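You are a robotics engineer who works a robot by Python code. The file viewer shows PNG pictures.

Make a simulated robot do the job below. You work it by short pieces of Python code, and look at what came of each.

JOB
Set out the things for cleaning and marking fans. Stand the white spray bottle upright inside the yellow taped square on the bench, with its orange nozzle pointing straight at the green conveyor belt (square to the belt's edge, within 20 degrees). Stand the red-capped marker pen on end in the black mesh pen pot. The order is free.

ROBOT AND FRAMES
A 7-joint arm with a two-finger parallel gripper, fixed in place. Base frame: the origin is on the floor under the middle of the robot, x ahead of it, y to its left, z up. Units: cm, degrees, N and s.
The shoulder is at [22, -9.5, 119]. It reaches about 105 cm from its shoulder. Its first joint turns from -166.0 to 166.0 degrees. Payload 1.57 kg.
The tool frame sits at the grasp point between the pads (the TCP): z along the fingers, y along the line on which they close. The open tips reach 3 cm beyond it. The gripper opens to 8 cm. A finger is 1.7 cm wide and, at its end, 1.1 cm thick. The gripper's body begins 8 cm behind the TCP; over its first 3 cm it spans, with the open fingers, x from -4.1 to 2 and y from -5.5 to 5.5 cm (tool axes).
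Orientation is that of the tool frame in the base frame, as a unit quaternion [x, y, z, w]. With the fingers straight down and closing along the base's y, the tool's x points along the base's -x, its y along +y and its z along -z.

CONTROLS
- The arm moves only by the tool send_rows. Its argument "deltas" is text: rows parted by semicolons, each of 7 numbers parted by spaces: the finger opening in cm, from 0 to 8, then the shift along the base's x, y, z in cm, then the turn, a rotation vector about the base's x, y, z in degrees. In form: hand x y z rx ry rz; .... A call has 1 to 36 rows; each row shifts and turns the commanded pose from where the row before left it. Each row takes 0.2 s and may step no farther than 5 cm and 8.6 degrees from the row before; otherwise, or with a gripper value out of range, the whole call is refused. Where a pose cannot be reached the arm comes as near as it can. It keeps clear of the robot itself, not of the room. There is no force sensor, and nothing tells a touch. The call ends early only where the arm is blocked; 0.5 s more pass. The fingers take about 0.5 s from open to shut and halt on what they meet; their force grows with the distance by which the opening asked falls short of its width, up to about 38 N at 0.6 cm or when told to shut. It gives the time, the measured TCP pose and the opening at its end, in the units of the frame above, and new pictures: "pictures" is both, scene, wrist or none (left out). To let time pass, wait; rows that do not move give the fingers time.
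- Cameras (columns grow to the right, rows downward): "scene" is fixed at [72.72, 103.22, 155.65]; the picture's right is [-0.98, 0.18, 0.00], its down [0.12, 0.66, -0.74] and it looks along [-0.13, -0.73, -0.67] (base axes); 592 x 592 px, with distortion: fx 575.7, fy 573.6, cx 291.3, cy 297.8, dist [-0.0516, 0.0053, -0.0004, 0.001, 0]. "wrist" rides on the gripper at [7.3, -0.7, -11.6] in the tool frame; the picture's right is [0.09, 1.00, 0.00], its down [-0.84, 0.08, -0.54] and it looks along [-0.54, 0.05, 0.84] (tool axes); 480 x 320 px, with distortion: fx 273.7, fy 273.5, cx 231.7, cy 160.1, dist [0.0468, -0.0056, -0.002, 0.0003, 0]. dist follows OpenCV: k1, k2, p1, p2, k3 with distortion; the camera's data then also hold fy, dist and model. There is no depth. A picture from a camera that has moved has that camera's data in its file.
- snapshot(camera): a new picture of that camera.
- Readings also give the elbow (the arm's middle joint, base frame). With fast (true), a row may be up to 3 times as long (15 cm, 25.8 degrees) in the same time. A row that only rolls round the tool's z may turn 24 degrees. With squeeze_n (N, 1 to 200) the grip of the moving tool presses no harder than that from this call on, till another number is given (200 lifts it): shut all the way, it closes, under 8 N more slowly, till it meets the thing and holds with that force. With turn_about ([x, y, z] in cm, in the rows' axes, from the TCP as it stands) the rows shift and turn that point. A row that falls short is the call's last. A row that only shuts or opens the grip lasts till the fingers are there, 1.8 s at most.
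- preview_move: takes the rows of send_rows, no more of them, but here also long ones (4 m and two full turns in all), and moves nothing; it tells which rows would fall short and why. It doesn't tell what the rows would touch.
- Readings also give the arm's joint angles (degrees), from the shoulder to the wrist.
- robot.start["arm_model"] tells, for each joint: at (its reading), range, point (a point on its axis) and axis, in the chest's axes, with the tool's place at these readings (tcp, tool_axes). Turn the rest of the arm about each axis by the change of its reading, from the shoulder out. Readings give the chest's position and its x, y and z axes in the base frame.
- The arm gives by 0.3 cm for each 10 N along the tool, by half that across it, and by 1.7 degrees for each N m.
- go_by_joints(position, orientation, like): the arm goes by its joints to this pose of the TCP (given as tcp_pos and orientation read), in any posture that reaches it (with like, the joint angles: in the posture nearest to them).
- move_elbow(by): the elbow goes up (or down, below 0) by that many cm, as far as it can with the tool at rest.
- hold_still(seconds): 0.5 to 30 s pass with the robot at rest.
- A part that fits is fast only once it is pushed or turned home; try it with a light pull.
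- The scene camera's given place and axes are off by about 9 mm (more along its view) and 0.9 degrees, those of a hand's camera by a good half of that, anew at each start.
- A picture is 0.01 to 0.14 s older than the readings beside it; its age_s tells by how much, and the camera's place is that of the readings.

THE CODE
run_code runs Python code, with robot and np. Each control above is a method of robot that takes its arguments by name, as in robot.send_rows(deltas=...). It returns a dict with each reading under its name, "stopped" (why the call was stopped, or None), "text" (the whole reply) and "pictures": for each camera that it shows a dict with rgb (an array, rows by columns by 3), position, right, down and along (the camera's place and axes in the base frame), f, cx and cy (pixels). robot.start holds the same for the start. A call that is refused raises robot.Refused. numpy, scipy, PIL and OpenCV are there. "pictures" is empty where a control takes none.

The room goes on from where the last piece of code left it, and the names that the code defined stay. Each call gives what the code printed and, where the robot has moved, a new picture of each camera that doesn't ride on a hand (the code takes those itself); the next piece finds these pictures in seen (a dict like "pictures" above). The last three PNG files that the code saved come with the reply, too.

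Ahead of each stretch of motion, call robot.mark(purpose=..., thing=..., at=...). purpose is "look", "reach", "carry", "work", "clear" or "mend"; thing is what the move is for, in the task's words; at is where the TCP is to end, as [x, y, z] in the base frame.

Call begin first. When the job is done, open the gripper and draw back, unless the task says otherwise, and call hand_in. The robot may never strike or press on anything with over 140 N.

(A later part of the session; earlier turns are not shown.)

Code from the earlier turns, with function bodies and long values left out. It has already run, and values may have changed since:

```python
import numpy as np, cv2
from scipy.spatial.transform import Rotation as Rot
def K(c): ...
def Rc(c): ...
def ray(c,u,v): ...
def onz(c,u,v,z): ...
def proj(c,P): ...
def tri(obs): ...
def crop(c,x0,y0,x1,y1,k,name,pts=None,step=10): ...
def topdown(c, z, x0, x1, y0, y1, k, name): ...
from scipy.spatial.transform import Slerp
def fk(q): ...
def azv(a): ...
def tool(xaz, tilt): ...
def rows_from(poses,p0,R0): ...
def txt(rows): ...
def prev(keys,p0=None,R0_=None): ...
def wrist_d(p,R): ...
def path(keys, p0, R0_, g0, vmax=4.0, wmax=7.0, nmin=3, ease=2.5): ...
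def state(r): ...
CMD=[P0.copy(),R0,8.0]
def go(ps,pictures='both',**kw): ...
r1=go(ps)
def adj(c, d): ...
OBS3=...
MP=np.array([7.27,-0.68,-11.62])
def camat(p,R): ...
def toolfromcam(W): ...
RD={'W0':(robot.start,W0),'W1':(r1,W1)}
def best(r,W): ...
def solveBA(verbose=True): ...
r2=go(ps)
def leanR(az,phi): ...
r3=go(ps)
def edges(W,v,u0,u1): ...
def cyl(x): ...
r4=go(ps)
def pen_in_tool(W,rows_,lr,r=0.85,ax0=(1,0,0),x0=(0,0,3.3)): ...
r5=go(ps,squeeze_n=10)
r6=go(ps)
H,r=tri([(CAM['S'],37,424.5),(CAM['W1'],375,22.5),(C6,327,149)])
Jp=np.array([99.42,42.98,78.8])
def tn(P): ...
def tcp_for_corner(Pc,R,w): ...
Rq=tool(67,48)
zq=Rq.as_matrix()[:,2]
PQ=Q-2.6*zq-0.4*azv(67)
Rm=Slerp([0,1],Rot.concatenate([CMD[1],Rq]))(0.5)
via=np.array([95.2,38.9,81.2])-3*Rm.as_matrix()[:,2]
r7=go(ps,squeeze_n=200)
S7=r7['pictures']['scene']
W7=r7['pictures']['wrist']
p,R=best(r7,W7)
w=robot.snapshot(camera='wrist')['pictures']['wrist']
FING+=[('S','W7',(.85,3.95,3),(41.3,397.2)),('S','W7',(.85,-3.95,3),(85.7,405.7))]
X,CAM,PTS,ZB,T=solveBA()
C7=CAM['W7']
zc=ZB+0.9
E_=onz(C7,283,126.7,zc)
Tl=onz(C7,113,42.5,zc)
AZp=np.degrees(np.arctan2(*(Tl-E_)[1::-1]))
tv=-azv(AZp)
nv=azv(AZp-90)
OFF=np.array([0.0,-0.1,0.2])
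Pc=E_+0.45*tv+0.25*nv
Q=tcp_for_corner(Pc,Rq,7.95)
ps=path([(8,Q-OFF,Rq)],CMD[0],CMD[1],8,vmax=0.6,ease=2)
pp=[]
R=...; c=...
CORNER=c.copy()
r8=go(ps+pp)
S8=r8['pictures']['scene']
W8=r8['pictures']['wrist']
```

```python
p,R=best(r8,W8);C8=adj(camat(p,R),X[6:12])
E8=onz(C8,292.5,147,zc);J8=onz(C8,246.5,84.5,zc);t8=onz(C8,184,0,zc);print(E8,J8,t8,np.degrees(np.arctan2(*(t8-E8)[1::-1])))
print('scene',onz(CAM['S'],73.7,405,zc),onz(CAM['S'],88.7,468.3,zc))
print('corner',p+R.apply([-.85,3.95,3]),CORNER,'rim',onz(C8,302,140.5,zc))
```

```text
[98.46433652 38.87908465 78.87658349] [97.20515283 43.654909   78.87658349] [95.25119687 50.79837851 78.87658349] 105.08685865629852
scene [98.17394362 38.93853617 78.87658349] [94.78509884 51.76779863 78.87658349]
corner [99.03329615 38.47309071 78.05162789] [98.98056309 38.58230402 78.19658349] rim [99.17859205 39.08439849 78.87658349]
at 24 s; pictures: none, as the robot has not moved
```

```python
c=CORNER.copy();pp=[]
for st,az_,w_,psi in [(.25,182,7.2,68.5),(.55,180,6.4,69.5),(.7,176,5.6,70.5),(.7,172,4.8,72),(.7,168,4.0,73),(.55,165,3.6,74),(.25,163,3.6,74.5)]:
    c=c+st*azv(az_)+[0,0,0.012];R=tool(psi,48-(psi-68)*3/6.5);pp.append((w_,tcp_for_corner(c,R,w_)-OFF,R))
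CORNER=c.copy()
print([round(wrist_d(p+OFF,R),1) for g,p,R in pp],robot.preview_move(deltas=txt(rows_from(pp,CMD[0],CMD[1])))['text'])
robot.mark(purpose='mend',thing='red-capped marker pen',at=[round(float(v),1) for v in pp[-1][1]])
r9=go(pp)
S9=r9['pictures']['scene'];W9=r9['pictures']['wrist']
crop(W9,0,0,480,320,2,'a.png',step=20)
crop(S9,30,370,140,490,8,'b.png')
p,R=best(r9,W9);print(p+R.apply([-.85,1.8,3]),CORNER)
```

```text
[np.float64(77.6), np.float64(77.6), np.float64(77.5), np.float64(77.6), np.float64(77.6), np.float64(77.6), np.float64(77.5)] every row is in reach
time: 26.0
tcp_pos: [93.1, 38.1, 80.92]
orientation: [0.736, 0.558, 0.304, -0.231]
grip_width: 3.6
joint angles: [-22.8, 82.5, 6.8, 51.5, 52.9, 36.3, 67.4]
elbow: [61.94, 7.88, 120.63]
joints allow a turn about the tool's z of: [110.0, -300.0]
chest position: [22.17, 0.08, 118.92]
chest axes: [[1.0, 0.0, -0.0012], [0.0, 1.0, -0.0002], [0.0012, 0.0002, 1.0]]
err [-0.09 -0.1   0.12] [-0.07  0.06 -0.15]
[95.37380176 38.99467223 78.13884702] [95.33419419 39.08081143 78.28058349]
at 26 s; pictures: scene, a.png, b.png
```

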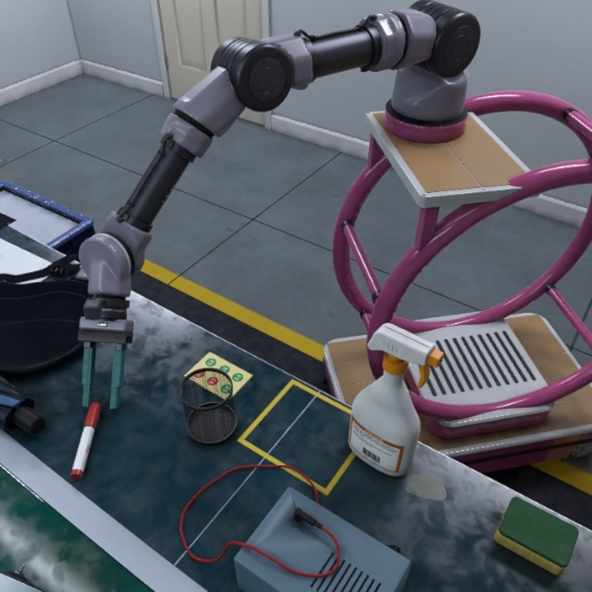

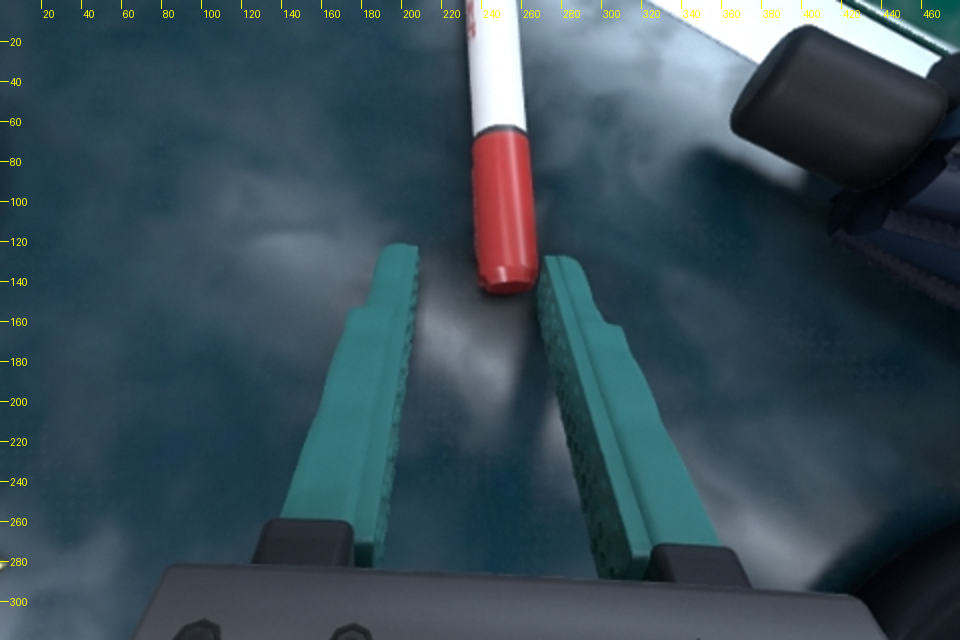

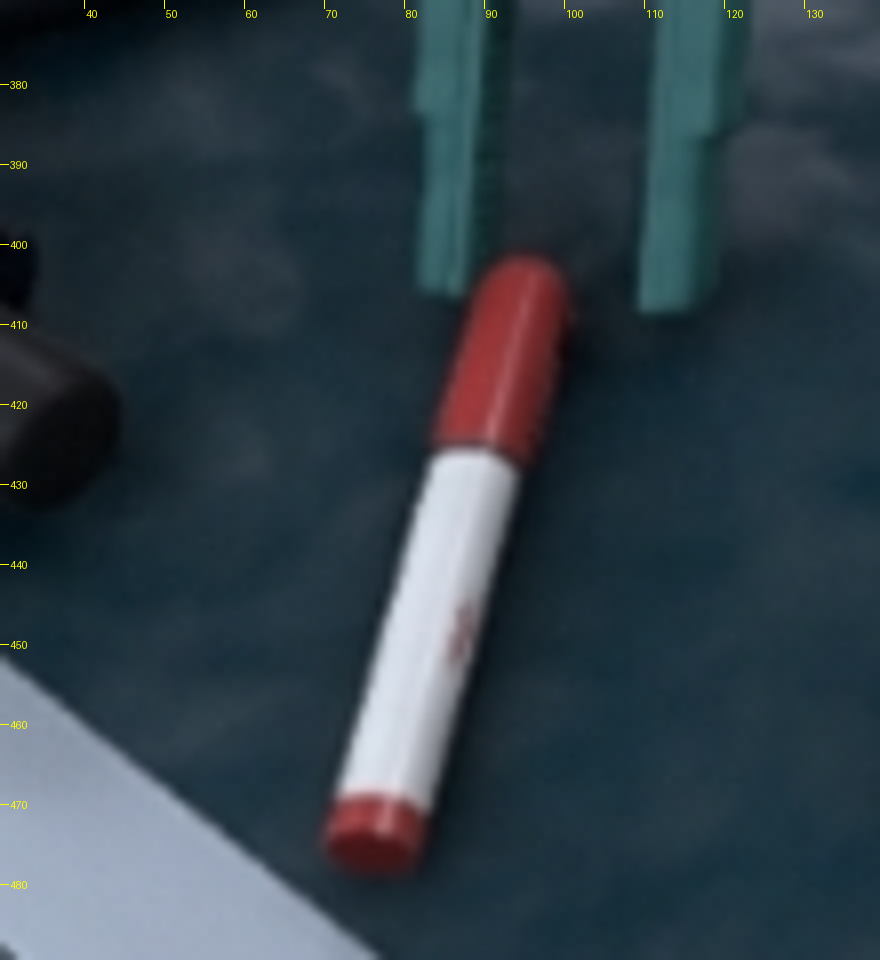

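```python
C9=adj(camat(p,R),X[6:12])
E9=onz(C9,253.5,143,zc);J9=onz(C9,249.5,66,zc);t9=onz(C9,246,0,zc);A9=np.degrees(np.arctan2(*(t9-E9)[1::-1]));print(E9,J9,t9,A9)
a,b=onz(CAM['S'],94.7,405,zc),onz(CAM['S'],76.2,475.5,zc);print('scene',a,b,np.degrees(np.arctan2(*(b-a)[1::-1])))
OFF=p-CMD[0];print('OFF',OFF)
OFF=np.array([0.0,-0.13,0.1])
Rg=tool(77,45)
Gc=E9+2.8*azv(A9);Gc[2]=ZB+0.15
G=Gc-Rg.apply([-.85,0,3]);print(G,wrist_d(G,Rg),CMD[1].inv().apply(G-p),G-p)
via=p+(G-p)*0.3+0.35*azv(-15)
ps=path([(3.6,via-OFF,Slerp([0,1],Rot.concatenate([CMD[1],Rg]))(0.3)),(3.2,G-OFF,Rg)],CMD[0],CMD[1],3.6,vmax=0.8,ease=2)
ps=[(3.6 if i<3 else 3.0,q,R_) for i,(g,q,R_) in enumerate(ps)]
ps+=[(0,ps[-1][1],Rg),(0,ps[-1][1],Rg)]
print(robot.preview_move(deltas=txt(rows_from(ps,CMD[0],CMD[1])))['text'])
robot.mark(purpose='reach',thing='red-capped marker pen',at=[round(float(v),1) for v in G])
r10=go(ps,squeeze_n=20)
S10=r10['pictures']['scene'];W10=r10['pictures']['wrist']
crop(W10,150,0,330,240,4,'a.png')
crop(S10,30,370,140,490,8,'b.png')
```

```text
[94.58721548 39.52155106 78.87658349] [95.47547675 44.5283965  78.87658349] [96.29477159 49.22272119 78.87658349] 80.01731047410574
scene [94.65902471 39.55336184 78.87658349] [96.57991708 52.71822179 78.87658349] 81.69852124206844
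OFF [ 0.04173177 -0.17781286  0.06292584]
[94.73060877 40.79784463 80.8489446 ] 80.5430915581861 [2.16407806 0.69850096 2.18801481] [ 1.49549467  2.77880468 -0.01692584]
every row is in reach
time: 29.4
tcp_pos: [94.74, 40.77, 80.87]
orientation: [0.722, 0.576, 0.299, -0.239]
grip_width: 1.69
joint angles: [-26.4, 88.9, 1.2, 36.3, 46.6, 45.1, 75.0]
elbow: [60.92, 9.76, 115.51]
joints allow a turn about the tool's z of: [100.0, -280.0]
chest position: [22.17, 0.1, 118.92]
chest axes: [[1.0, 0.0, -0.0012], [0.0, 1.0, -0.0003], [0.0012, 0.0003, 1.0]]
err [ 0.01 -0.16  0.12] [0.03 0.03 0.18]
at 29 s; pictures: scene, a.png, b.png
```

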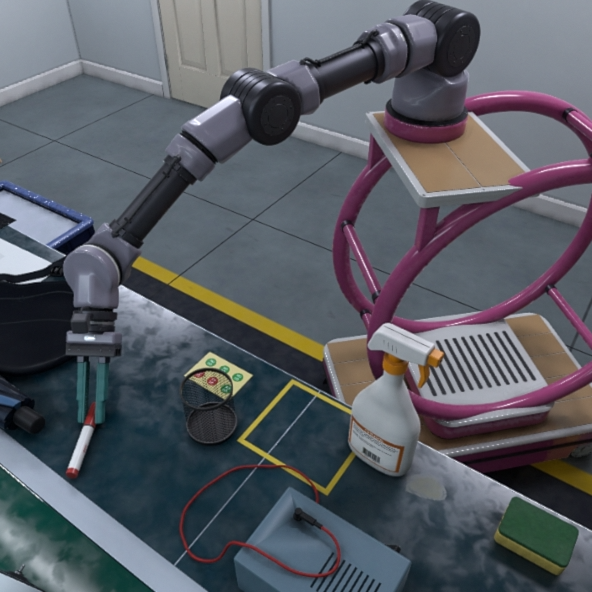

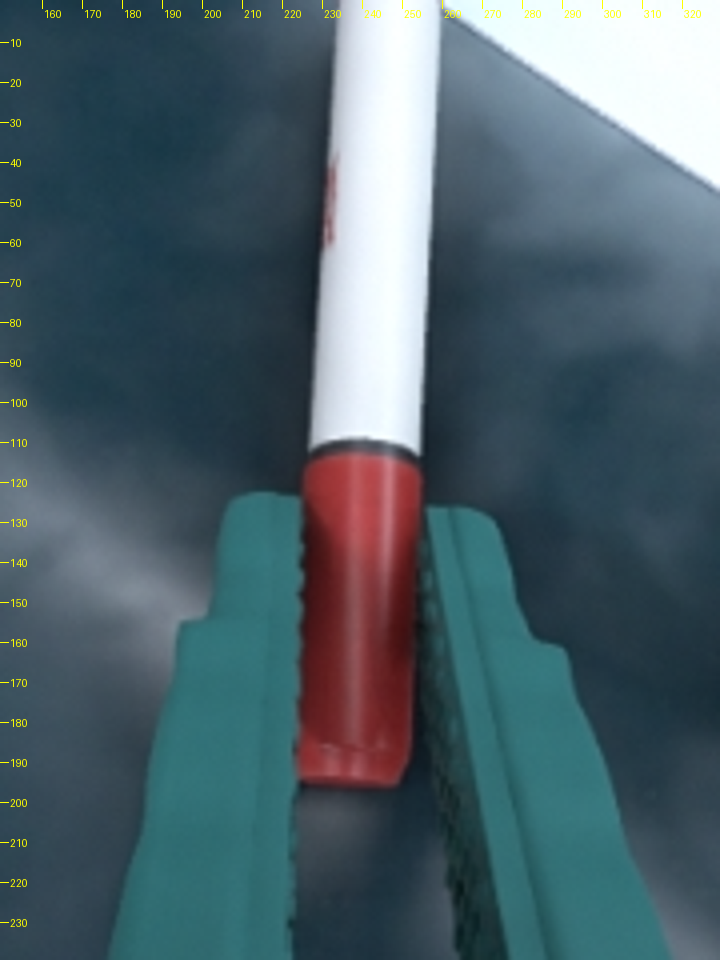

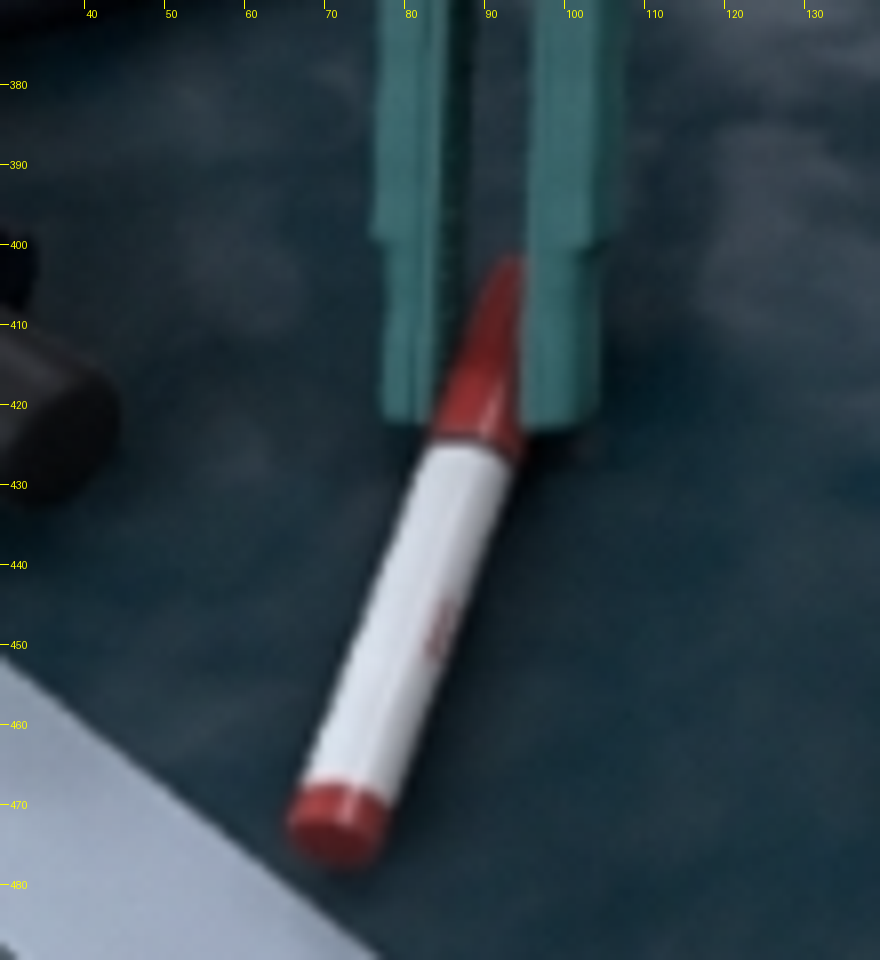

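```python
p0=CMD[0].copy()
ps=path([(0,p0+[-0.2,-0.2,1.2],Rg),(0,p0+[-1.3,-0.8,4.0],Rg)],CMD[0],CMD[1],0,vmax=1.3,ease=2)
robot.mark(purpose='carry',thing='red-capped marker pen',at=[73.8,45.6,90.7])
r11=go(ps)
S11=r11['pictures']['scene'];W11=r11['pictures']['wrist']
crop(W11,150,0,330,240,4,'a.png')
crop(S11,30,350,140,490,7,'b.png')
```

```text
time: 31.0
tcp_pos: [93.34, 40.1, 84.83]
orientation: [0.723, 0.577, 0.296, -0.236]
grip_width: 1.69
joint angles: [-25.3, 80.3, 3.7, 49.1, 48.9, 41.2, 71.5]
elbow: [60.88, 9.42, 122.46]
joints allow a turn about the tool's z of: [110.0, -290.0]
chest position: [22.17, 0.09, 118.92]
chest axes: [[1.0, 0.0, -0.0012], [0.0, 1.0, -0.0002], [0.0012, 0.0002, 1.0]]
err [-0.09 -0.03  0.08] [-0.48  0.09  0.18]
at 31 s; pictures: scene, a.png, b.png
```

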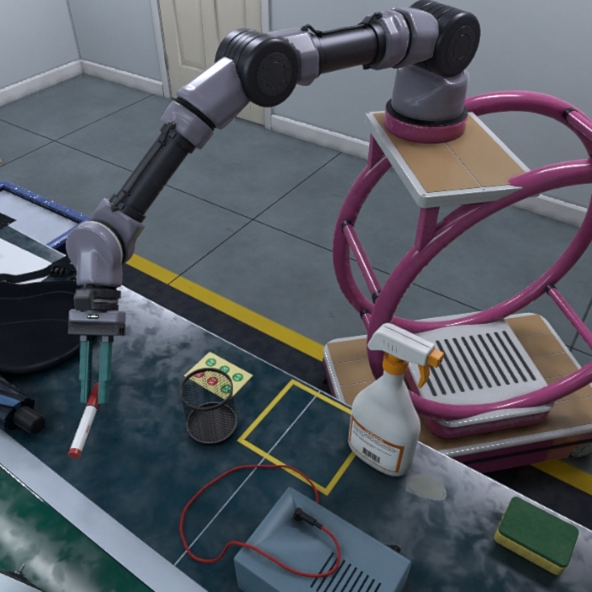

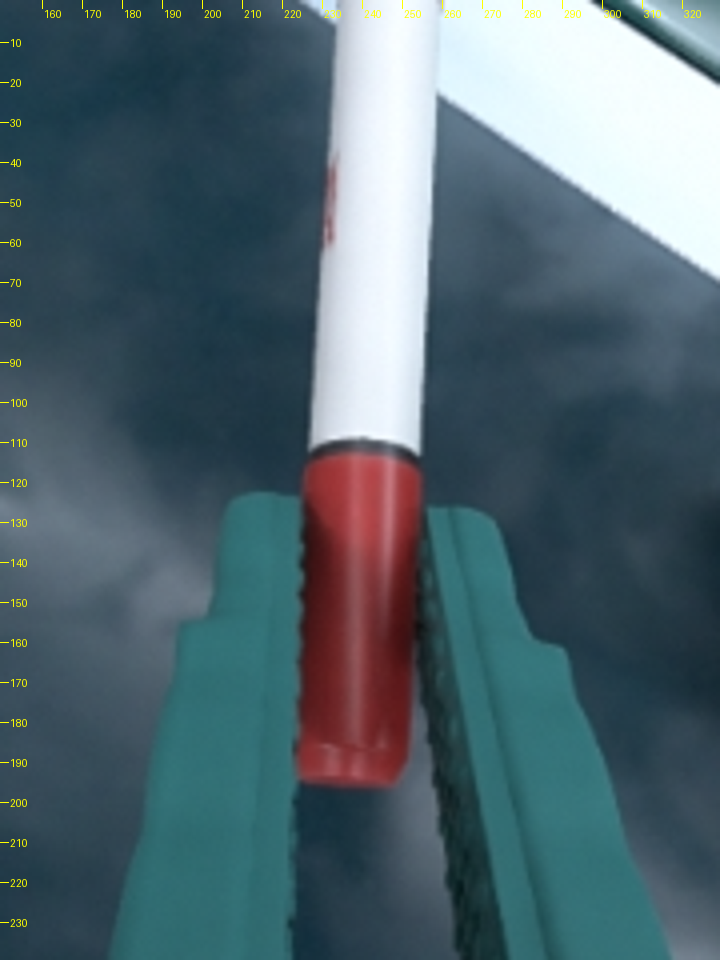

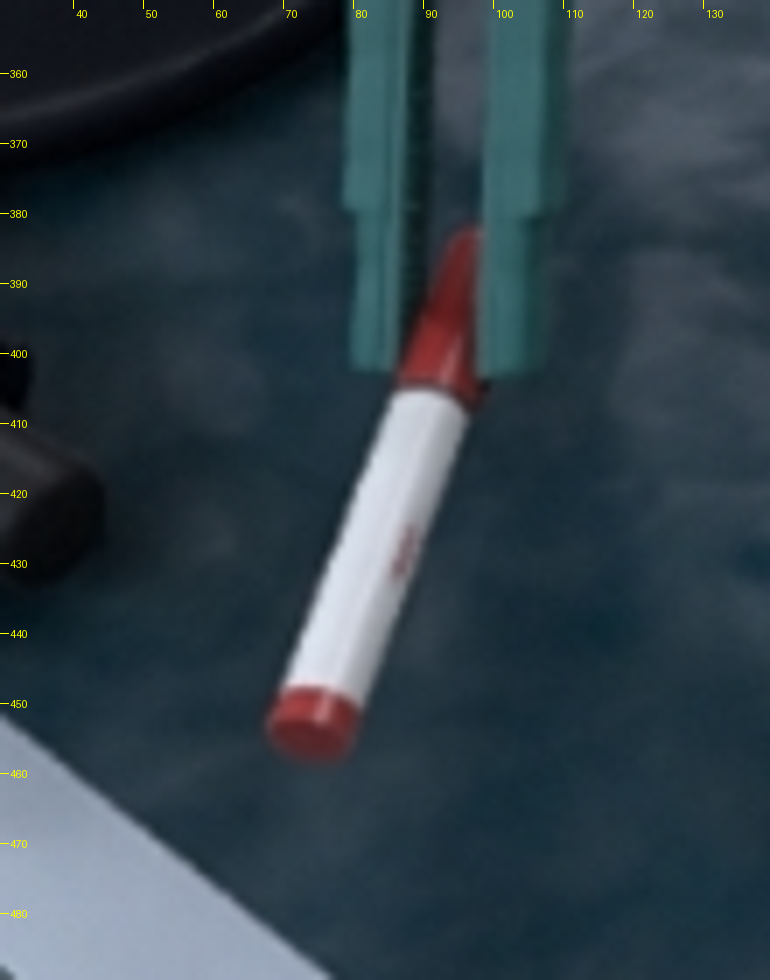

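```python
TAIL=np.array([7.23,0,10.05]);POT=np.array([75.62,46.28]);
Rp=tool(200,-45);print(Rp.apply([.707,0,.707]))
top=np.r_[POT,90.0]-Rp.apply(TAIL)
Rm=Slerp([0,1],Rot.concatenate([CMD[1],Rp]))(0.55)
via=np.array([83.5,41.5,98.5])
ps=path([(0,via-OFF,Rm),(0,top-OFF,Rp)],CMD[0],CMD[1],0,vmax=3,wmax=7.5)
for g,p,R in ps:
    t=p+R.apply(TAIL);cam=p+R.apply(MP);w=p+R.apply([0,0,-22.5])
    print(t.round(1),'dpot',round(np.linalg.norm(t[:2]-POT),1),'cam',cam.round(0),'wrist',w.round(0),round(wrist_d(p,R),1))
low=np.r_[POT,78.5]-Rp.apply(TAIL)
print(low,robot.preview_move(deltas=txt(rows_from(ps+[(0,low-OFF,Rp)],CMD[0],CMD[1])))['text'])
```

```text
[-2.40446863e-17  1.34953606e-17 -9.99848989e-01]
[95.8 52.1 83. ] dpot 21.0 cam [92. 37. 98.] wrist [ 90.  25. 101.] 78.0
[94.9 52.1 83.7] dpot 20.1 cam [ 91.  38. 100.] wrist [ 89.  25. 103.] 77.5
[93.2 52.1 84.7] dpot 18.5 cam [ 89.  39. 101.] wrist [ 88.  26. 105.] 76.7
[91.6 52.  85.6] dpot 17.0 cam [ 88.  39. 103.] wrist [ 87.  27. 107.] 75.9
[90.  51.9 86.4] dpot 15.5 cam [ 86.  40. 104.] wrist [ 86.  28. 109.] 75.1
[88.5 51.7 87.1] dpot 14.0 cam [ 84.  40. 105.] wrist [ 85.  29. 111.] 74.3
[87.1 51.4 87.6] dpot 12.6 cam [ 82.  41. 106.] wrist [ 84.  30. 113.] 73.6
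[85.7 51.1 88.1] dpot 11.2 cam [ 80.  41. 107.] wrist [ 82.  31. 114.] 72.8
[84.5 50.7 88.4] dpot 9.9 cam [ 79.  41. 107.] wrist [ 81.  32. 116.] 72.0
[83.3 50.2 88.7] dpot 8.6 cam [ 77.  42. 108.] wrist [ 79.  33. 117.] 71.2
[82.2 49.7 88.8] dpot 7.4 cam [ 75.  42. 108.] wrist [ 78.  34. 118.] 70.3
[81.2 49.2 88.9] dpot 6.2 cam [ 73.  42. 108.] wrist [ 76.  34. 118.] 69.5
[80.2 48.6 88.9] dpot 5.2 cam [ 72.  42. 108.] wrist [ 74.  35. 119.] 68.6
[79.4 48.1 88.9] dpot 4.2 cam [ 70.  42. 107.] wrist [ 72.  36. 119.] 67.7
[78.7 47.7 89. ] dpot 3.3 cam [ 69.  42. 107.] wrist [ 70.  37. 119.] 66.8
[78.  47.3 89.1] dpot 2.6 cam [ 67.  41. 107.] wrist [ 68.  38. 119.] 65.9
[77.4 47.  89.3] dpot 1.9 cam [ 66.  41. 107.] wrist [ 66.  38. 119.] 65.1
[76.8 46.7 89.5] dpot 1.3 cam [ 65.  41. 106.] wrist [ 64.  39. 119.] 64.2
[76.4 46.5 89.6] dpot 0.8 cam [ 63.  41. 106.] wrist [ 62.  39. 119.] 63.4
[75.9 46.4 89.8] dpot 0.4 cam [ 62.  41. 106.] wrist [ 60.  40. 119.] 62.6
[75.7 46.4 89.9] dpot 0.2 cam [ 62.  41. 105.] wrist [ 59.  40. 118.] 62.1
[75.6 46.4 89.9] dpot 0.1 cam [ 61.  41. 105.] wrist [ 59.  40. 118.] 61.9
[73.74621427 45.59799777 90.71880518] every row is in reach
at 31 s; pictures: scene
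```

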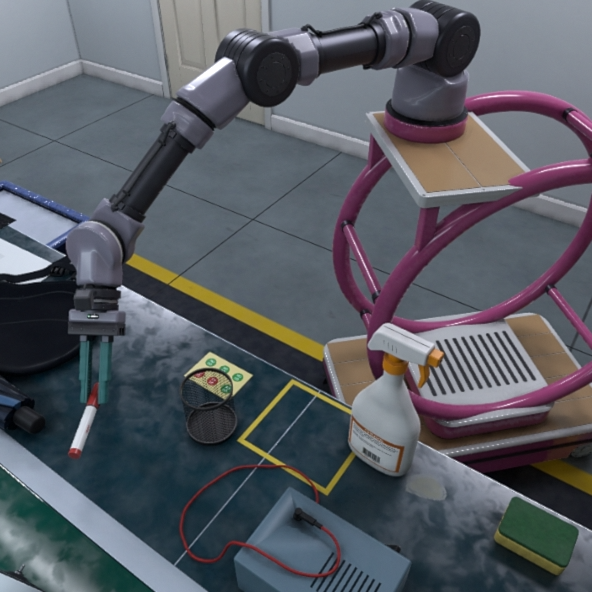

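```python
def ik_track(ps,q0):
    q=np.array(q0,float);out=[]
    for g,p,R in ps:
        for it in range(8):
            pf,Rf,_=fk(q);e=np.r_[(p+OFF+[-.05,0,.2]-pf)/30,(R*Rot.from_matrix(Rf).inv()).as_rotvec()]
            Jm=np.zeros((6,7))
            for j in range(7):
                q2=q.copy();q2[j]+=.01;p2,R2,_=fk(q2);Jm[:,j]=np.r_[(p2-pf)/30,Rot.from_matrix(R2@Rf.T).as_rotvec()]/.01
            q+=np.linalg.pinv(Jm)@e
        out.append(q.copy())
    return np.array(out)
for xaz in (200,190):
    Rp=tool(xaz,-45);top=np.r_[POT,90.3]-Rp.apply(TAIL)
    Rm=Slerp([0,1],Rot.concatenate([CMD[1],Rp]))(0.55)
    ps=path([(0,np.array([83.5,41.5,100.2])-OFF,Rm),(0,top-OFF,Rp)],CMD[0],CMD[1],0,vmax=3,wmax=7.5)
    low=np.r_[POT,78.5]-Rp.apply(TAIL)
    print(xaz);print(ik_track(ps+path([(0,low-OFF,Rp)],top-OFF,Rp,0),r11['joint angles']).round(0)[::2])
```

```text
200
[[-25.  80.   4.  50.  49.  41.  70.]
 [-27.  74.   2.  55.  44.  40.  66.]
 [-30.  68.  -1.  61.  39.  38.  61.]
 [-34.  63.  -4.  66.  33.  37.  57.]
 [-39.  58.  -7.  70.  27.  34.  54.]
 [-43.  55. -10.  75.  21.  30.  50.]
 [-49.  52. -13.  79.  16.  25.  47.]
 [-55.  51. -18.  83.  11.  20.  46.]
 [-63.  50. -24.  87.   6.  14.  44.]
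 [-71.  51. -31.  91.   2.   9.  43.]
 [-78.  53. -37.  94.  -1.   4.  43.]
 [-78.  54. -37.  94.  -1.   3.  43.]
 [-78.  59. -37.  94.   2.  -1.  46.]
 [-78.  65. -37.  92.   5.  -5.  48.]]
190
[[-25.  80.   4.  50.  49.  41.  71.]
 [-28.  74.   1.  55.  44.  40.  68.]
 [-32.  67.  -3.  61.  37.  40.  65.]
 [-37.  62.  -7.  65.  30.  39.  62.]
 [-42.  58. -12.  69.  24.  37.  59.]
 [-48.  55. -16.  74.  17.  33.  57.]
 [-55.  54. -21.  78.  11.  29.  55.]
 [-63.  53. -27.  82.   6.  25.  55.]
 [-71.  54. -33.  85.   0.  20.  54.]
 [-79.  56. -40.  89.  -5.  16.  54.]
 [-83.  57. -43.  90.  -6.  14.  54.]
 [-83.  60. -43.  90.  -5.  12.  56.]
 [-82.  67. -43.  88.  -2.   7.  60.]
 [-82.  70. -42.  87.  -1.   6.  61.]]
at 31 s; pictures: none, as the robot has not moved
```

```python
Rp=tool(193,-45);top=np.r_[POT,90.0]-Rp.apply(TAIL)
Rm=Slerp([0,1],Rot.concatenate([CMD[1],Rp]))(0.55)
ps=path([(0,np.array([83.5,41.5,100.0])-OFF,Rm),(0,top-OFF,Rp)],CMD[0],CMD[1],0,vmax=3,wmax=7.5)
print(len(ps),[round(float((p+R.apply(TAIL))[2]),1) for g,p,R in ps])
r12=go(ps)
S12=r12['pictures']['scene'];W12=r12['pictures']['wrist']
p,R=best(r12,W12);C12=adj(camat(p,R),X[6:12])
crop(W12,0,0,480,320,2,'a.png',step=20,pts=proj(C12,[np.r_[POT,87.3]+4.1*azv(a) for a in range(0,360,30)]))
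crop(S12,150,280,280,460,6,'b.png',pts=proj(CAM['S'],[p+R.apply(TAIL),p+R.apply([-2.31,0,.5]),np.r_[POT,87.3],np.r_[POT,78.38]]))
print(p+R.apply(TAIL))
```

```text
21 [83.1, 83.9, 85.3, 86.5, 87.6, 88.5, 89.2, 89.8, 90.1, 90.3, 90.3, 90.1, 89.9, 89.8, 89.7, 89.7, 89.7, 89.8, 89.8, 89.9, 89.9]
time: 36.1
tcp_pos: [73.72, 46.09, 102.16]
orientation: [-0.103, 0.918, 0.041, 0.38]
grip_width: 1.69
joint angles: [-82.3, 56.8, -42.4, 91.3, -3.9, 10.6, 51.3]
elbow: [29.85, 27.75, 140.14]
joints allow a turn about the tool's z of: [190.0, -270.0]
chest position: [22.13, 0.16, 118.92]
chest axes: [[1.0, 0.0001, -0.0008], [-0.0001, 1.0, -0.0008], [0.0008, 0.0008, 1.0]]
err [0.04 0.13 0.04] [-0.18  0.01 -0.27]
[75.74234508 46.50109947 89.90868493]
at 36 s; pictures: scene, a.png, b.png
```

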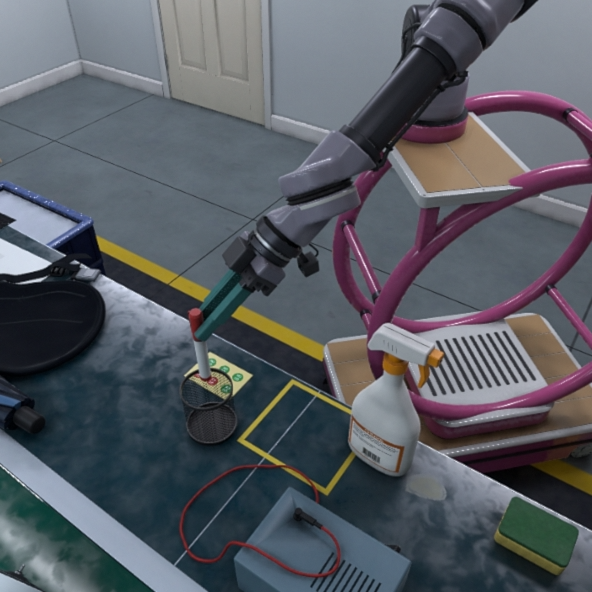

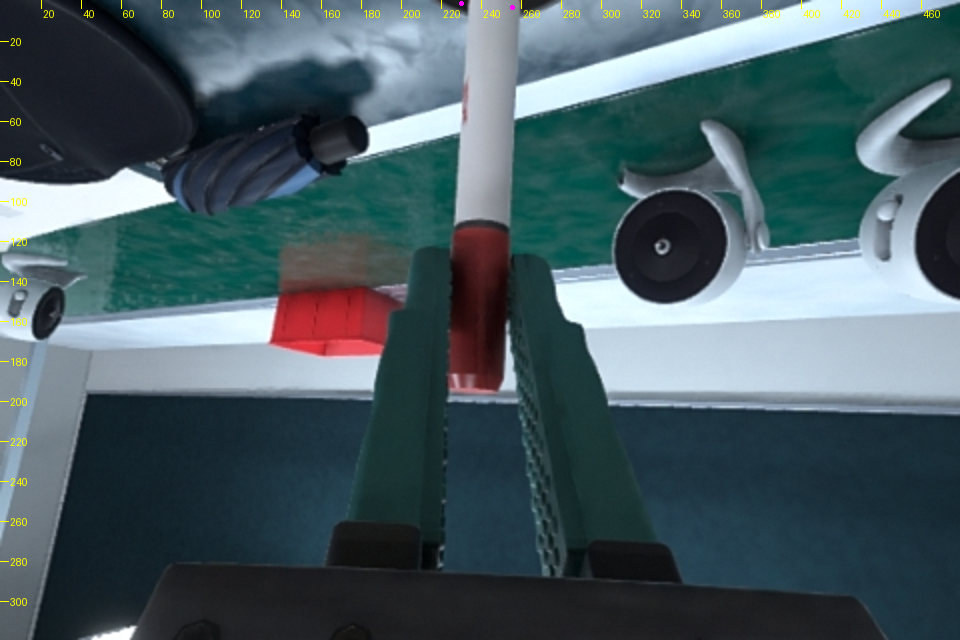

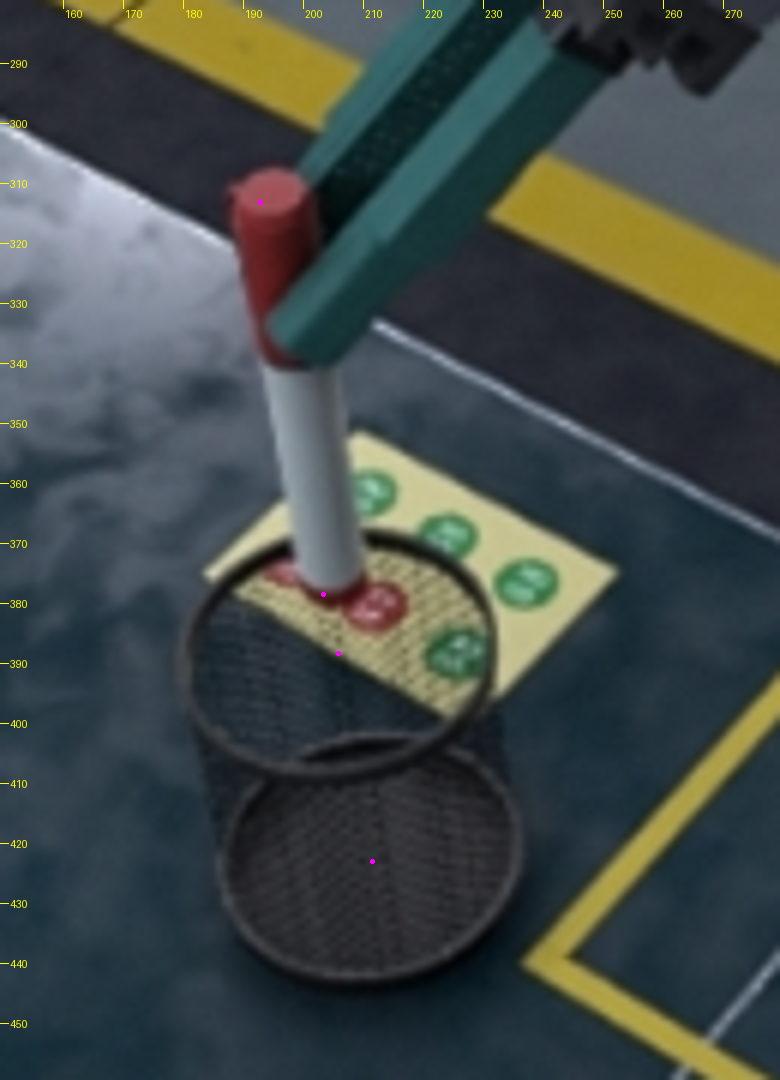

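```python
low=CMD[0]+[0.05,-0.1,78.33-89.95]
ps=path([(0,low+[0,0,0.8],Rp)],CMD[0],CMD[1],0,vmax=2.2,ease=2)
ps+=[(0,low+[0,0,0.35],Rp),(0,low+[0,0,0.1],Rp),(0,low,Rp),(0,low,Rp)]
r13=go(ps)
robot.mark(purpose='clear',thing='red-capped marker pen',at=[round(float(v),1) for v in low-7*Rp.as_matrix()[:,2]])
r14=go([(2.4,low,Rp),(3.2,low,Rp),(4.0,low,Rp)])
S13=r13['pictures']['scene'];S14=r14['pictures']['scene'];W14=r14['pictures']['wrist']
crop(S13,160,330,270,460,6,'a.png');crop(S14,160,330,270,460,6,'b.png')
crop(W14,0,0,480,320,2,'c.png',step=20)
```

```text
time: 38.4
tcp_pos: [73.71, 45.65, 90.73]
orientation: [-0.103, 0.918, 0.041, 0.38]
grip_width: 1.69
joint angles: [-81.7, 68.7, -41.6, 89.3, 2.3, 2.1, 57.0]
elbow: [30.77, 31.57, 132.14]
joints allow a turn about the tool's z of: [190.0, -300.0]
chest position: [22.13, 0.16, 118.92]
chest axes: [[1.0, 0.0, -0.0009], [0.0, 1.0, -0.0009], [0.0009, 0.0009, 1.0]]
err [-0.02 -0.21  0.23] [-0.18  0.01 -0.27]
time: 40.0
tcp_pos: [73.79, 45.72, 90.79]
orientation: [-0.103, 0.918, 0.044, 0.381]
grip_width: 3.96
joint angles: [-81.5, 68.6, -41.4, 89.3, 2.4, 1.8, 57.1]
elbow: [30.94, 31.15, 132.14]
joints allow a turn about the tool's z of: [190.0, -300.0]
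chest position: [22.13, 0.16, 118.92]
chest axes: [[1.0, 0.0, -0.0008], [0.0, 1.0, -0.0009], [0.0008, 0.0009, 1.0]]
err [ 0.06 -0.14  0.29] [ 0.15 -0.06 -0.14]
at 40 s; pictures: scene, a.png, b.png, c.png
```

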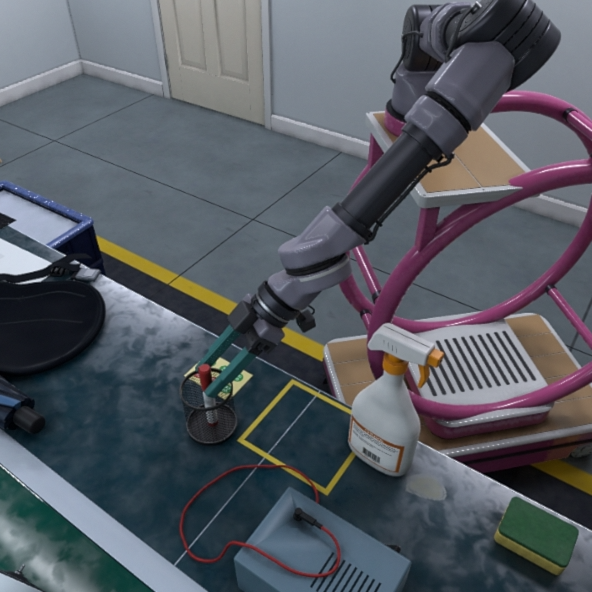

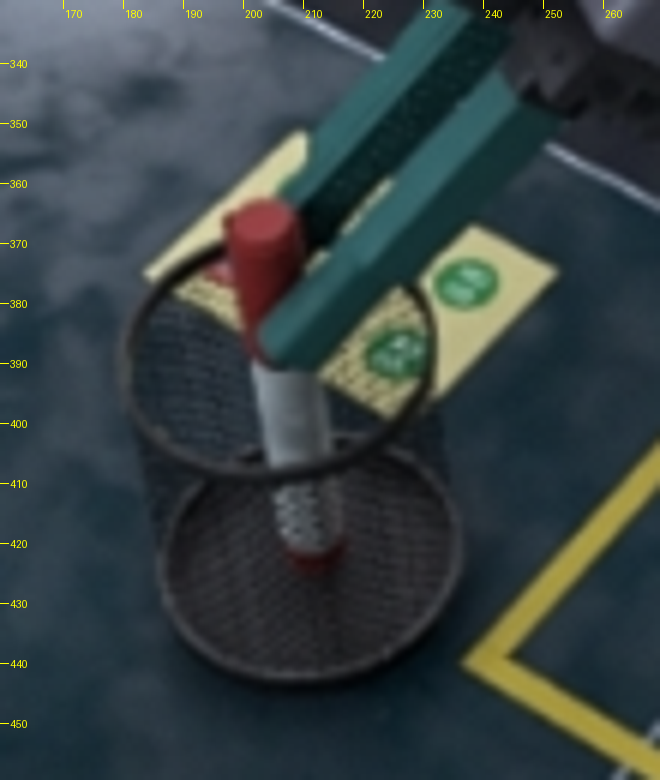

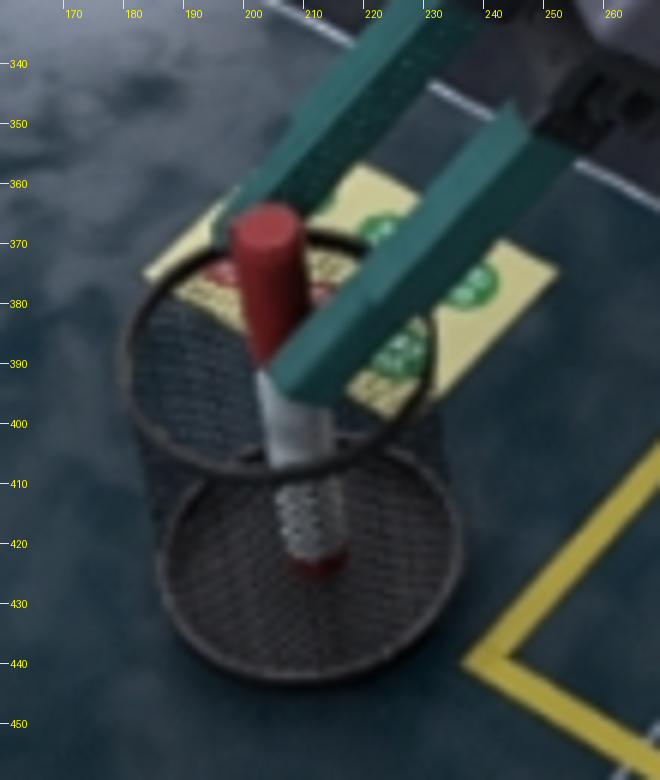

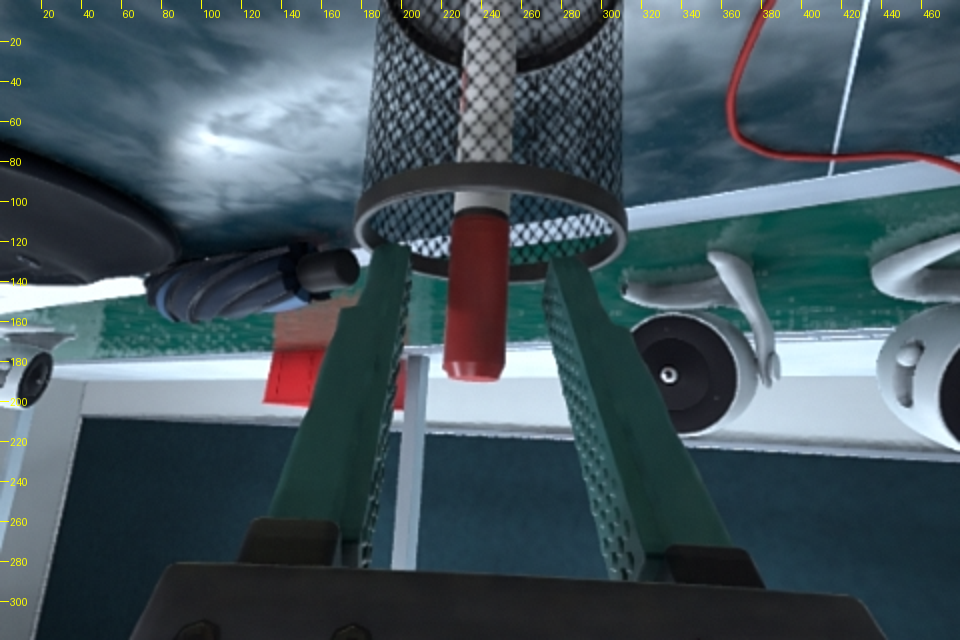

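```python
CS=CAM['S'];CW0=CAM['W0']
rb=PTS['ridge'];rf=onz(CS,429,346.5,rb[2]);AZB=np.degrees(np.arctan2(*(rf-rb)[1::-1]));print(rb,rf,AZB)
col,r=tri([(CS,394.3,366),(CW0,450,218.5)]);print('collar',col,r)
sq=np.array([PTS['sq1'],PTS['sq2'],onz(CS,326.7,495.3,ZB),onz(CW0,345.2,128,ZB)]);print(sq,sq.mean(0))
for a,b in ((0,1),(3,2),(1,2),(0,3)): print(np.degrees(np.arctan2(*(sq[b]-sq[a])[1::-1])).round(1),np.linalg.norm(sq[b]-sq[a]).round(1))
a,b=onz(CS,3,430,ZB),onz(CS,207,591,ZB);print('belt edge az',np.degrees(np.arctan2(*(b-a)[1::-1])))
Rb=tool(AZB,0);zp=Rp.as_matrix()[:,2]
B0=np.r_[col[:2],111.5]
Rs=Slerp([0,1],Rot.concatenate([CMD[1],Rb]))
k=[(4,CMD[0]-5*zp,Rp),(4.5,np.array([65,47,103.5]),Rs(0.25)),(5.5,np.array([57,53,110.8]),Rs(0.72)),(6,B0-OFF,Rb)]
ps=path(k,CMD[0],CMD[1],4,vmax=3.2,wmax=7)
def segd(P,a,b):
    t=np.clip((P-a)@(b-a)/((b-a)@(b-a)),0,1);return np.linalg.norm(P-a-t*(b-a))
ha,hb=np.r_[col[:2],102.3]-4.3*azv(AZB),np.r_[col[:2],102.3]+6*azv(AZB)
for g,p,R in ps:
    d=lambda v,r: round(segd(p+R.apply(v),ha,hb)-2.5-r,1)
    print(p.round(1),'tips',min(d([0,s*(g/2+.6),3],1) for s in(-1,1)),'cam',d(MP+[1.5,0,-1],3.5),'body',d([0,0,-10],6.5),'wrist',d([0,0,-22.5],6.5))
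rest=[(6,np.r_[col[:2],103.6],Rb),(2,np.r_[col[:2],106],Rb),(2,np.r_[sq.mean(0)[:2],106],tool(45,0)),(2,np.r_[sq.mean(0)[:2],103.6],tool(45,0)),(8,np.r_[sq.mean(0)[:2],114],tool(45,0))]
print(robot.preview_move(deltas=txt(rows_from(ps+rest,CMD[0],CMD[1])))['text'])
print(ik_track(ps+path(rest[:1],ps[-1][1],Rb,6)+path(rest[1:4],rest[0][1],Rb,6),r14['joint angles']).round(0)[::2])
```

```text
[ 51.91985409  54.53315648 104.62806604] [ 47.53426161  59.11369629 104.62806604] 133.754435142979
collar [50.48890857 56.79277248 99.01669393] [0.04, 0.04]
[[60.96093438 38.96318088 77.97658349]
 [71.98594644 49.95091692 77.97658349]
 [59.9737235  62.01419772 77.97658349]
 [48.87955888 50.90816105 77.97658349]] [60.4500408  50.45911414 77.97658349]
44.9 15.6
45.0 15.7
134.9 17.0
135.3 17.0
belt edge az 134.98500612565726
[73.3 45.7 90.9] tips 22.2 cam 9.7 body 7.7 wrist 4.1
[72.  45.3 92.1] tips 20.6 cam 9.0 body 6.6 wrist 4.6
[70.  45.1 94.4] tips 17.9 cam 7.7 body 5.1 wrist 5.6
[68.5 45.3 97. ] tips 15.5 cam 5.5 body 4.0 wrist 6.9
[67.2 45.9 99.7] tips 13.3 cam 4.1 body 3.6 wrist 8.8
[ 65.8  46.6 102.3] tips 11.4 cam 4.0 body 3.9 wrist 11.1
[ 64.3  47.4 104.4] tips 9.6 cam 4.9 body 4.6 wrist 13.3
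[ 62.8  48.4 106.3] tips 8.1 cam 6.5 body 5.6 wrist 15.4
[ 61.4  49.5 108. ] tips 7.0 cam 8.6 body 6.8 wrist 17.5
[ 59.8  50.8 109.4] tips 6.0 cam 10.5 body 7.9 wrist 19.3
[ 58.2  52.1 110.4] tips 4.4 cam 12.2 body 8.9 wrist 20.8
[ 56.5  53.4 110.9] tips 3.1 cam 13.4 body 9.4 wrist 21.6
[ 54.5  54.6 111.2] tips 2.6 cam 14.3 body 9.8 wrist 22.2
[ 52.3  55.9 111.3] tips 3.1 cam 15.2 body 10.0 wrist 22.5
[ 51.   56.7 111.4] tips 3.4 cam 15.8 body 10.1 wrist 22.6
[ 50.5  56.9 111.4] tips 3.5 cam 15.9 body 10.1 wrist 22.6
every row is in reach
[[-82.  68. -41.  90.   2.   2.  57.]
 [-86.  63. -43.  96.   2.   3.  57.]
 [-88.  56. -42.  95.   1.  17.  55.]
 [-89.  52. -42.  90.  -0.  34.  54.]
 [-88.  50. -42.  82.  -0.  52.  55.]
 [-87.  51. -41.  74.   1.  68.  58.]
 [-86.  52. -40.  68.   3.  79.  64.]
 [-86.  53. -39.  65.   6.  85.  70.]
 [-86.  53. -39.  65.   7.  85.  70.]
 [-86.  56. -38.  67.  11.  79.  71.]
 [-86.  57. -37.  68.  13.  77.  72.]
 [-86.  56. -38.  68.  11.  79.  72.]
 [-87.  57. -42.  68.  14.  80.  83.]
 [-87.  58. -45.  69.  16.  81.  93.]
 [-86.  58. -48.  69.  19.  82. 102.]
 [-86.  59. -51.  70.  21.  84. 111.]
 [-85.  61. -55.  70.  24.  85. 121.]
 [-85.  62. -58.  70.  26.  87. 131.]
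 [-86.  64. -59.  71.  29.  87. 137.]]
at 40 s; pictures: scene
```

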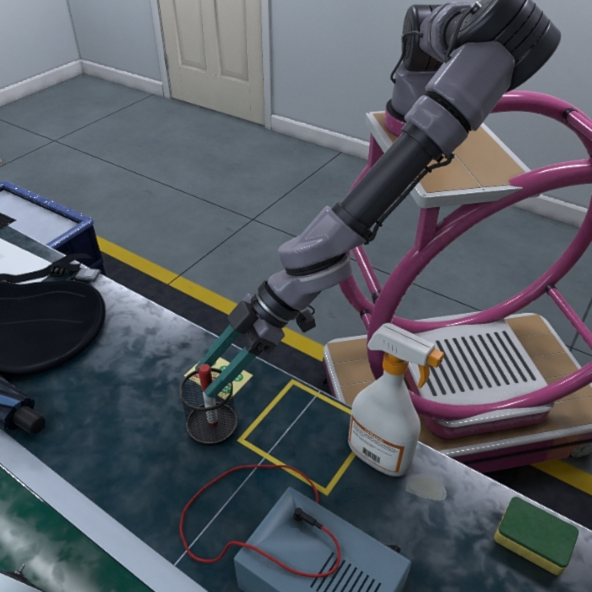

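```python
robot.mark(purpose='reach',thing='white spray bottle',at=[round(float(col[0]),1),round(float(col[1]),1),103.6])
r15=go(ps)
S15=r15['pictures']['scene'];W15=r15['pictures']['wrist']
p,R=best(r15,W15);C15=adj(camat(p,R),X[6:12]);print(p)
crop(W15,0,0,480,320,2,'a.png',step=20,pts=proj(C15,[rb,rf,np.r_[col[:2],104.6]]))
crop(S15,160,330,270,460,6,'b.png')
crop(S15,330,230,470,490,4,'c.png')
```

```text
time: 43.7
tcp_pos: [50.6, 56.78, 111.59]
orientation: [0.394, 0.919, -0.001, 0.002]
grip_width: 5.87
joint angles: [-85.6, 52.9, -38.7, 64.6, 6.4, 85.9, 70.6]
elbow: [27.39, 26.79, 142.7]
joints allow a turn about the tool's z of: [160.0, -270.0]
chest position: [22.11, 0.22, 118.8]
chest axes: [[1.0, 0.0, -0.0008], [0.0, 1.0, -0.001], [0.0008, 0.001, 1.0]]
err [ 0.11 -0.14  0.19] [-0.2  -0.17 -0.17]
[ 50.60950957  56.70563596 111.59032269]
at 44 s; pictures: scene, a.png, b.png, c.png
```

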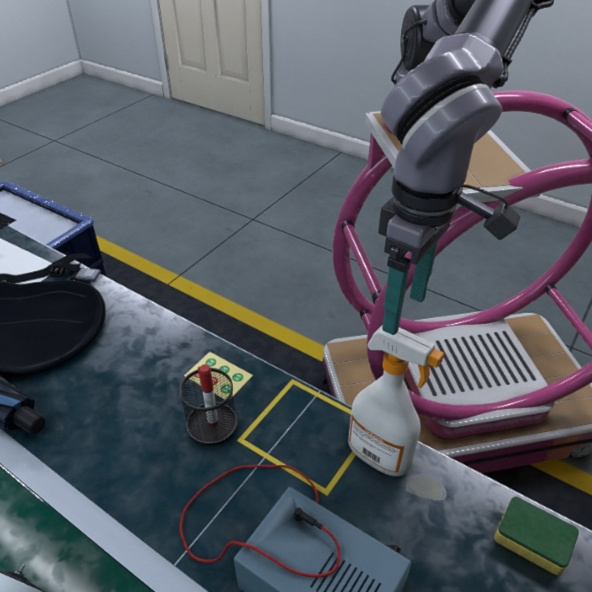

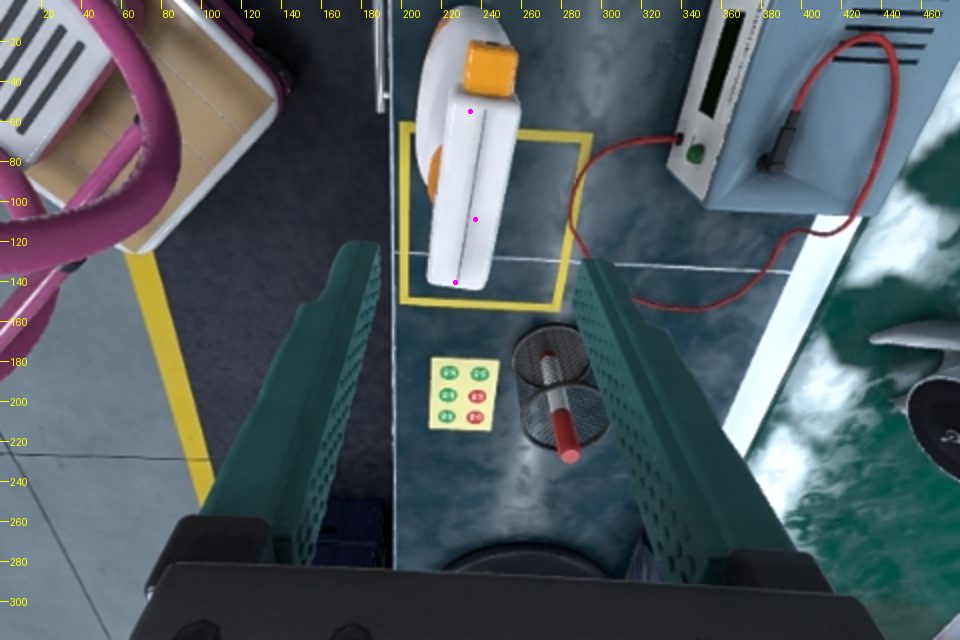

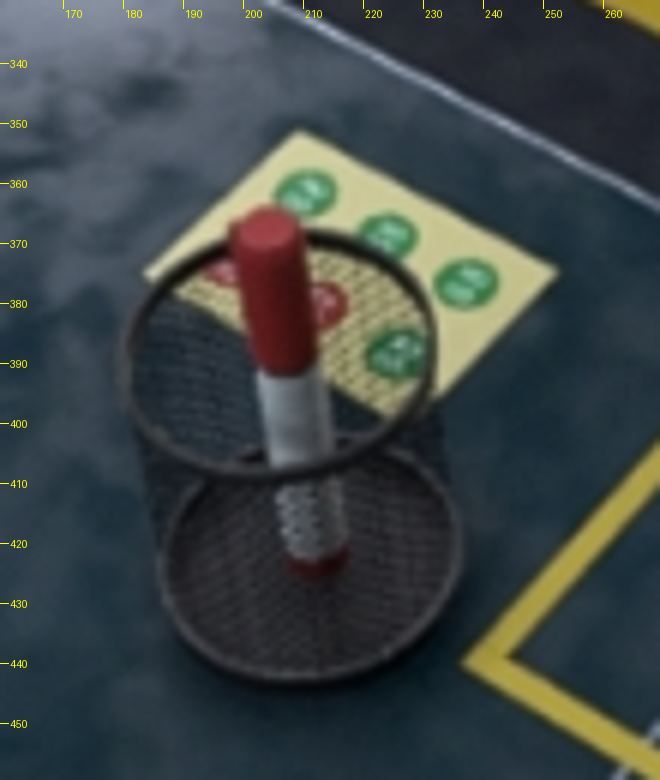

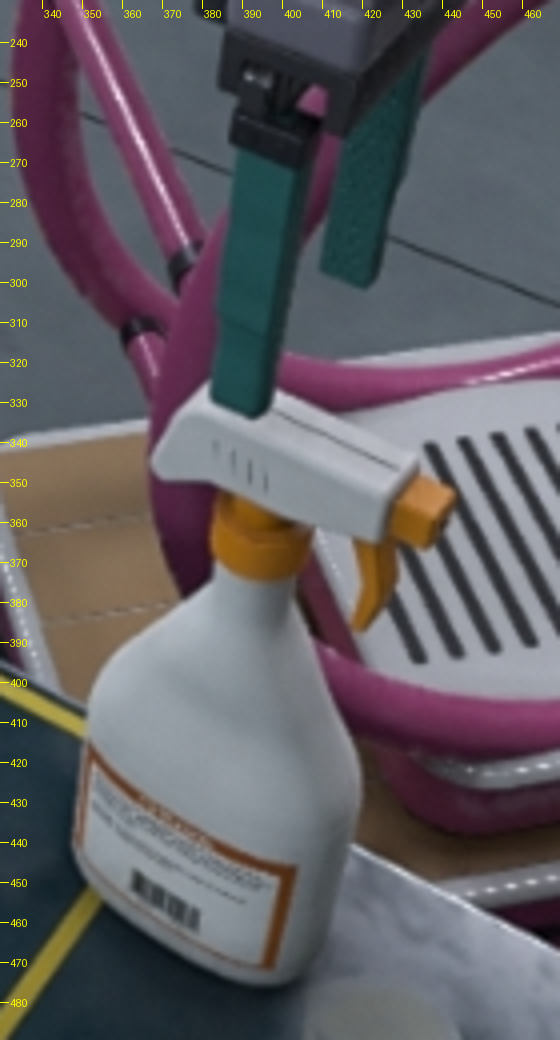

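```python
crop(W15,190,0,350,170,6,'a.png')
for n,(a,b) in {'back':((383.5,325.3),(227.7,141.5)),'front':((429,346.5),(242,54.5))}.items():
    q,r=tri([(CS,*a),(C15,*b)]);print(n,q.round(2),r,R.inv().apply(q-p).round(2));globals()['h_'+n]=q
print('az',np.degrees(np.arctan2(*(h_front-h_back)[1::-1])))
print('width',[R.inv().apply(onz(C15,u,109,103.9)-p).round(2) for u in (217,247.5)],'collar',R.inv().apply(col-p).round(2))
SQ=np.array([onz(C15,*uv,ZB) for uv in [(199.5,151.3),(279.3,155.3),(296,66.3),(198.7,60)]]);print(SQ.round(2),SQ.mean(0))
c0=SQ.mean(0)
for uv in [(284,107),(286,93),(286,119),(296,77)]:
    q=onz(C15,*uv,ZB+.2)-c0;print('cable',round(q@azv(45),2),round(q@azv(135),2))
for uv in [(347.5,441),(352,452),(362,462),(380,472),(395,476),(404,473.5)]:
    q=onz(CS,*uv,ZB+.2)-col;print('base',round(q@azv(AZB),2),round(q@azv(AZB-90),2))
```

```text
back [ 51.96  54.55 104.68] [0.03, 0.03] [-2.46 -0.52  6.92]
front [ 47.74  59.52 105.08] [0.02, 0.02] [ 4.05 -0.12  6.49]
az 130.25421559698563
width [array([-0.2 , -1.52,  7.69]), array([-0.01,  0.78,  7.69])] collar [ 0.2  -0.03 12.57]
[[60.97 38.79 77.98]
 [71.94 49.84 77.98]
 [59.94 61.75 77.98]
 [48.91 50.73 77.98]] [60.44087755 50.27827864 77.97658349]
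cable 6.99 1.6
cable 6.9 4.1
cable 7.74 -0.63
cable 8.05 6.84
base -5.25 0.73
base -3.6 2.05
base -1.41 2.68
base 1.71 2.6
base 3.9 1.88
base 4.81 0.71
at 44 s; pictures: a.png
```

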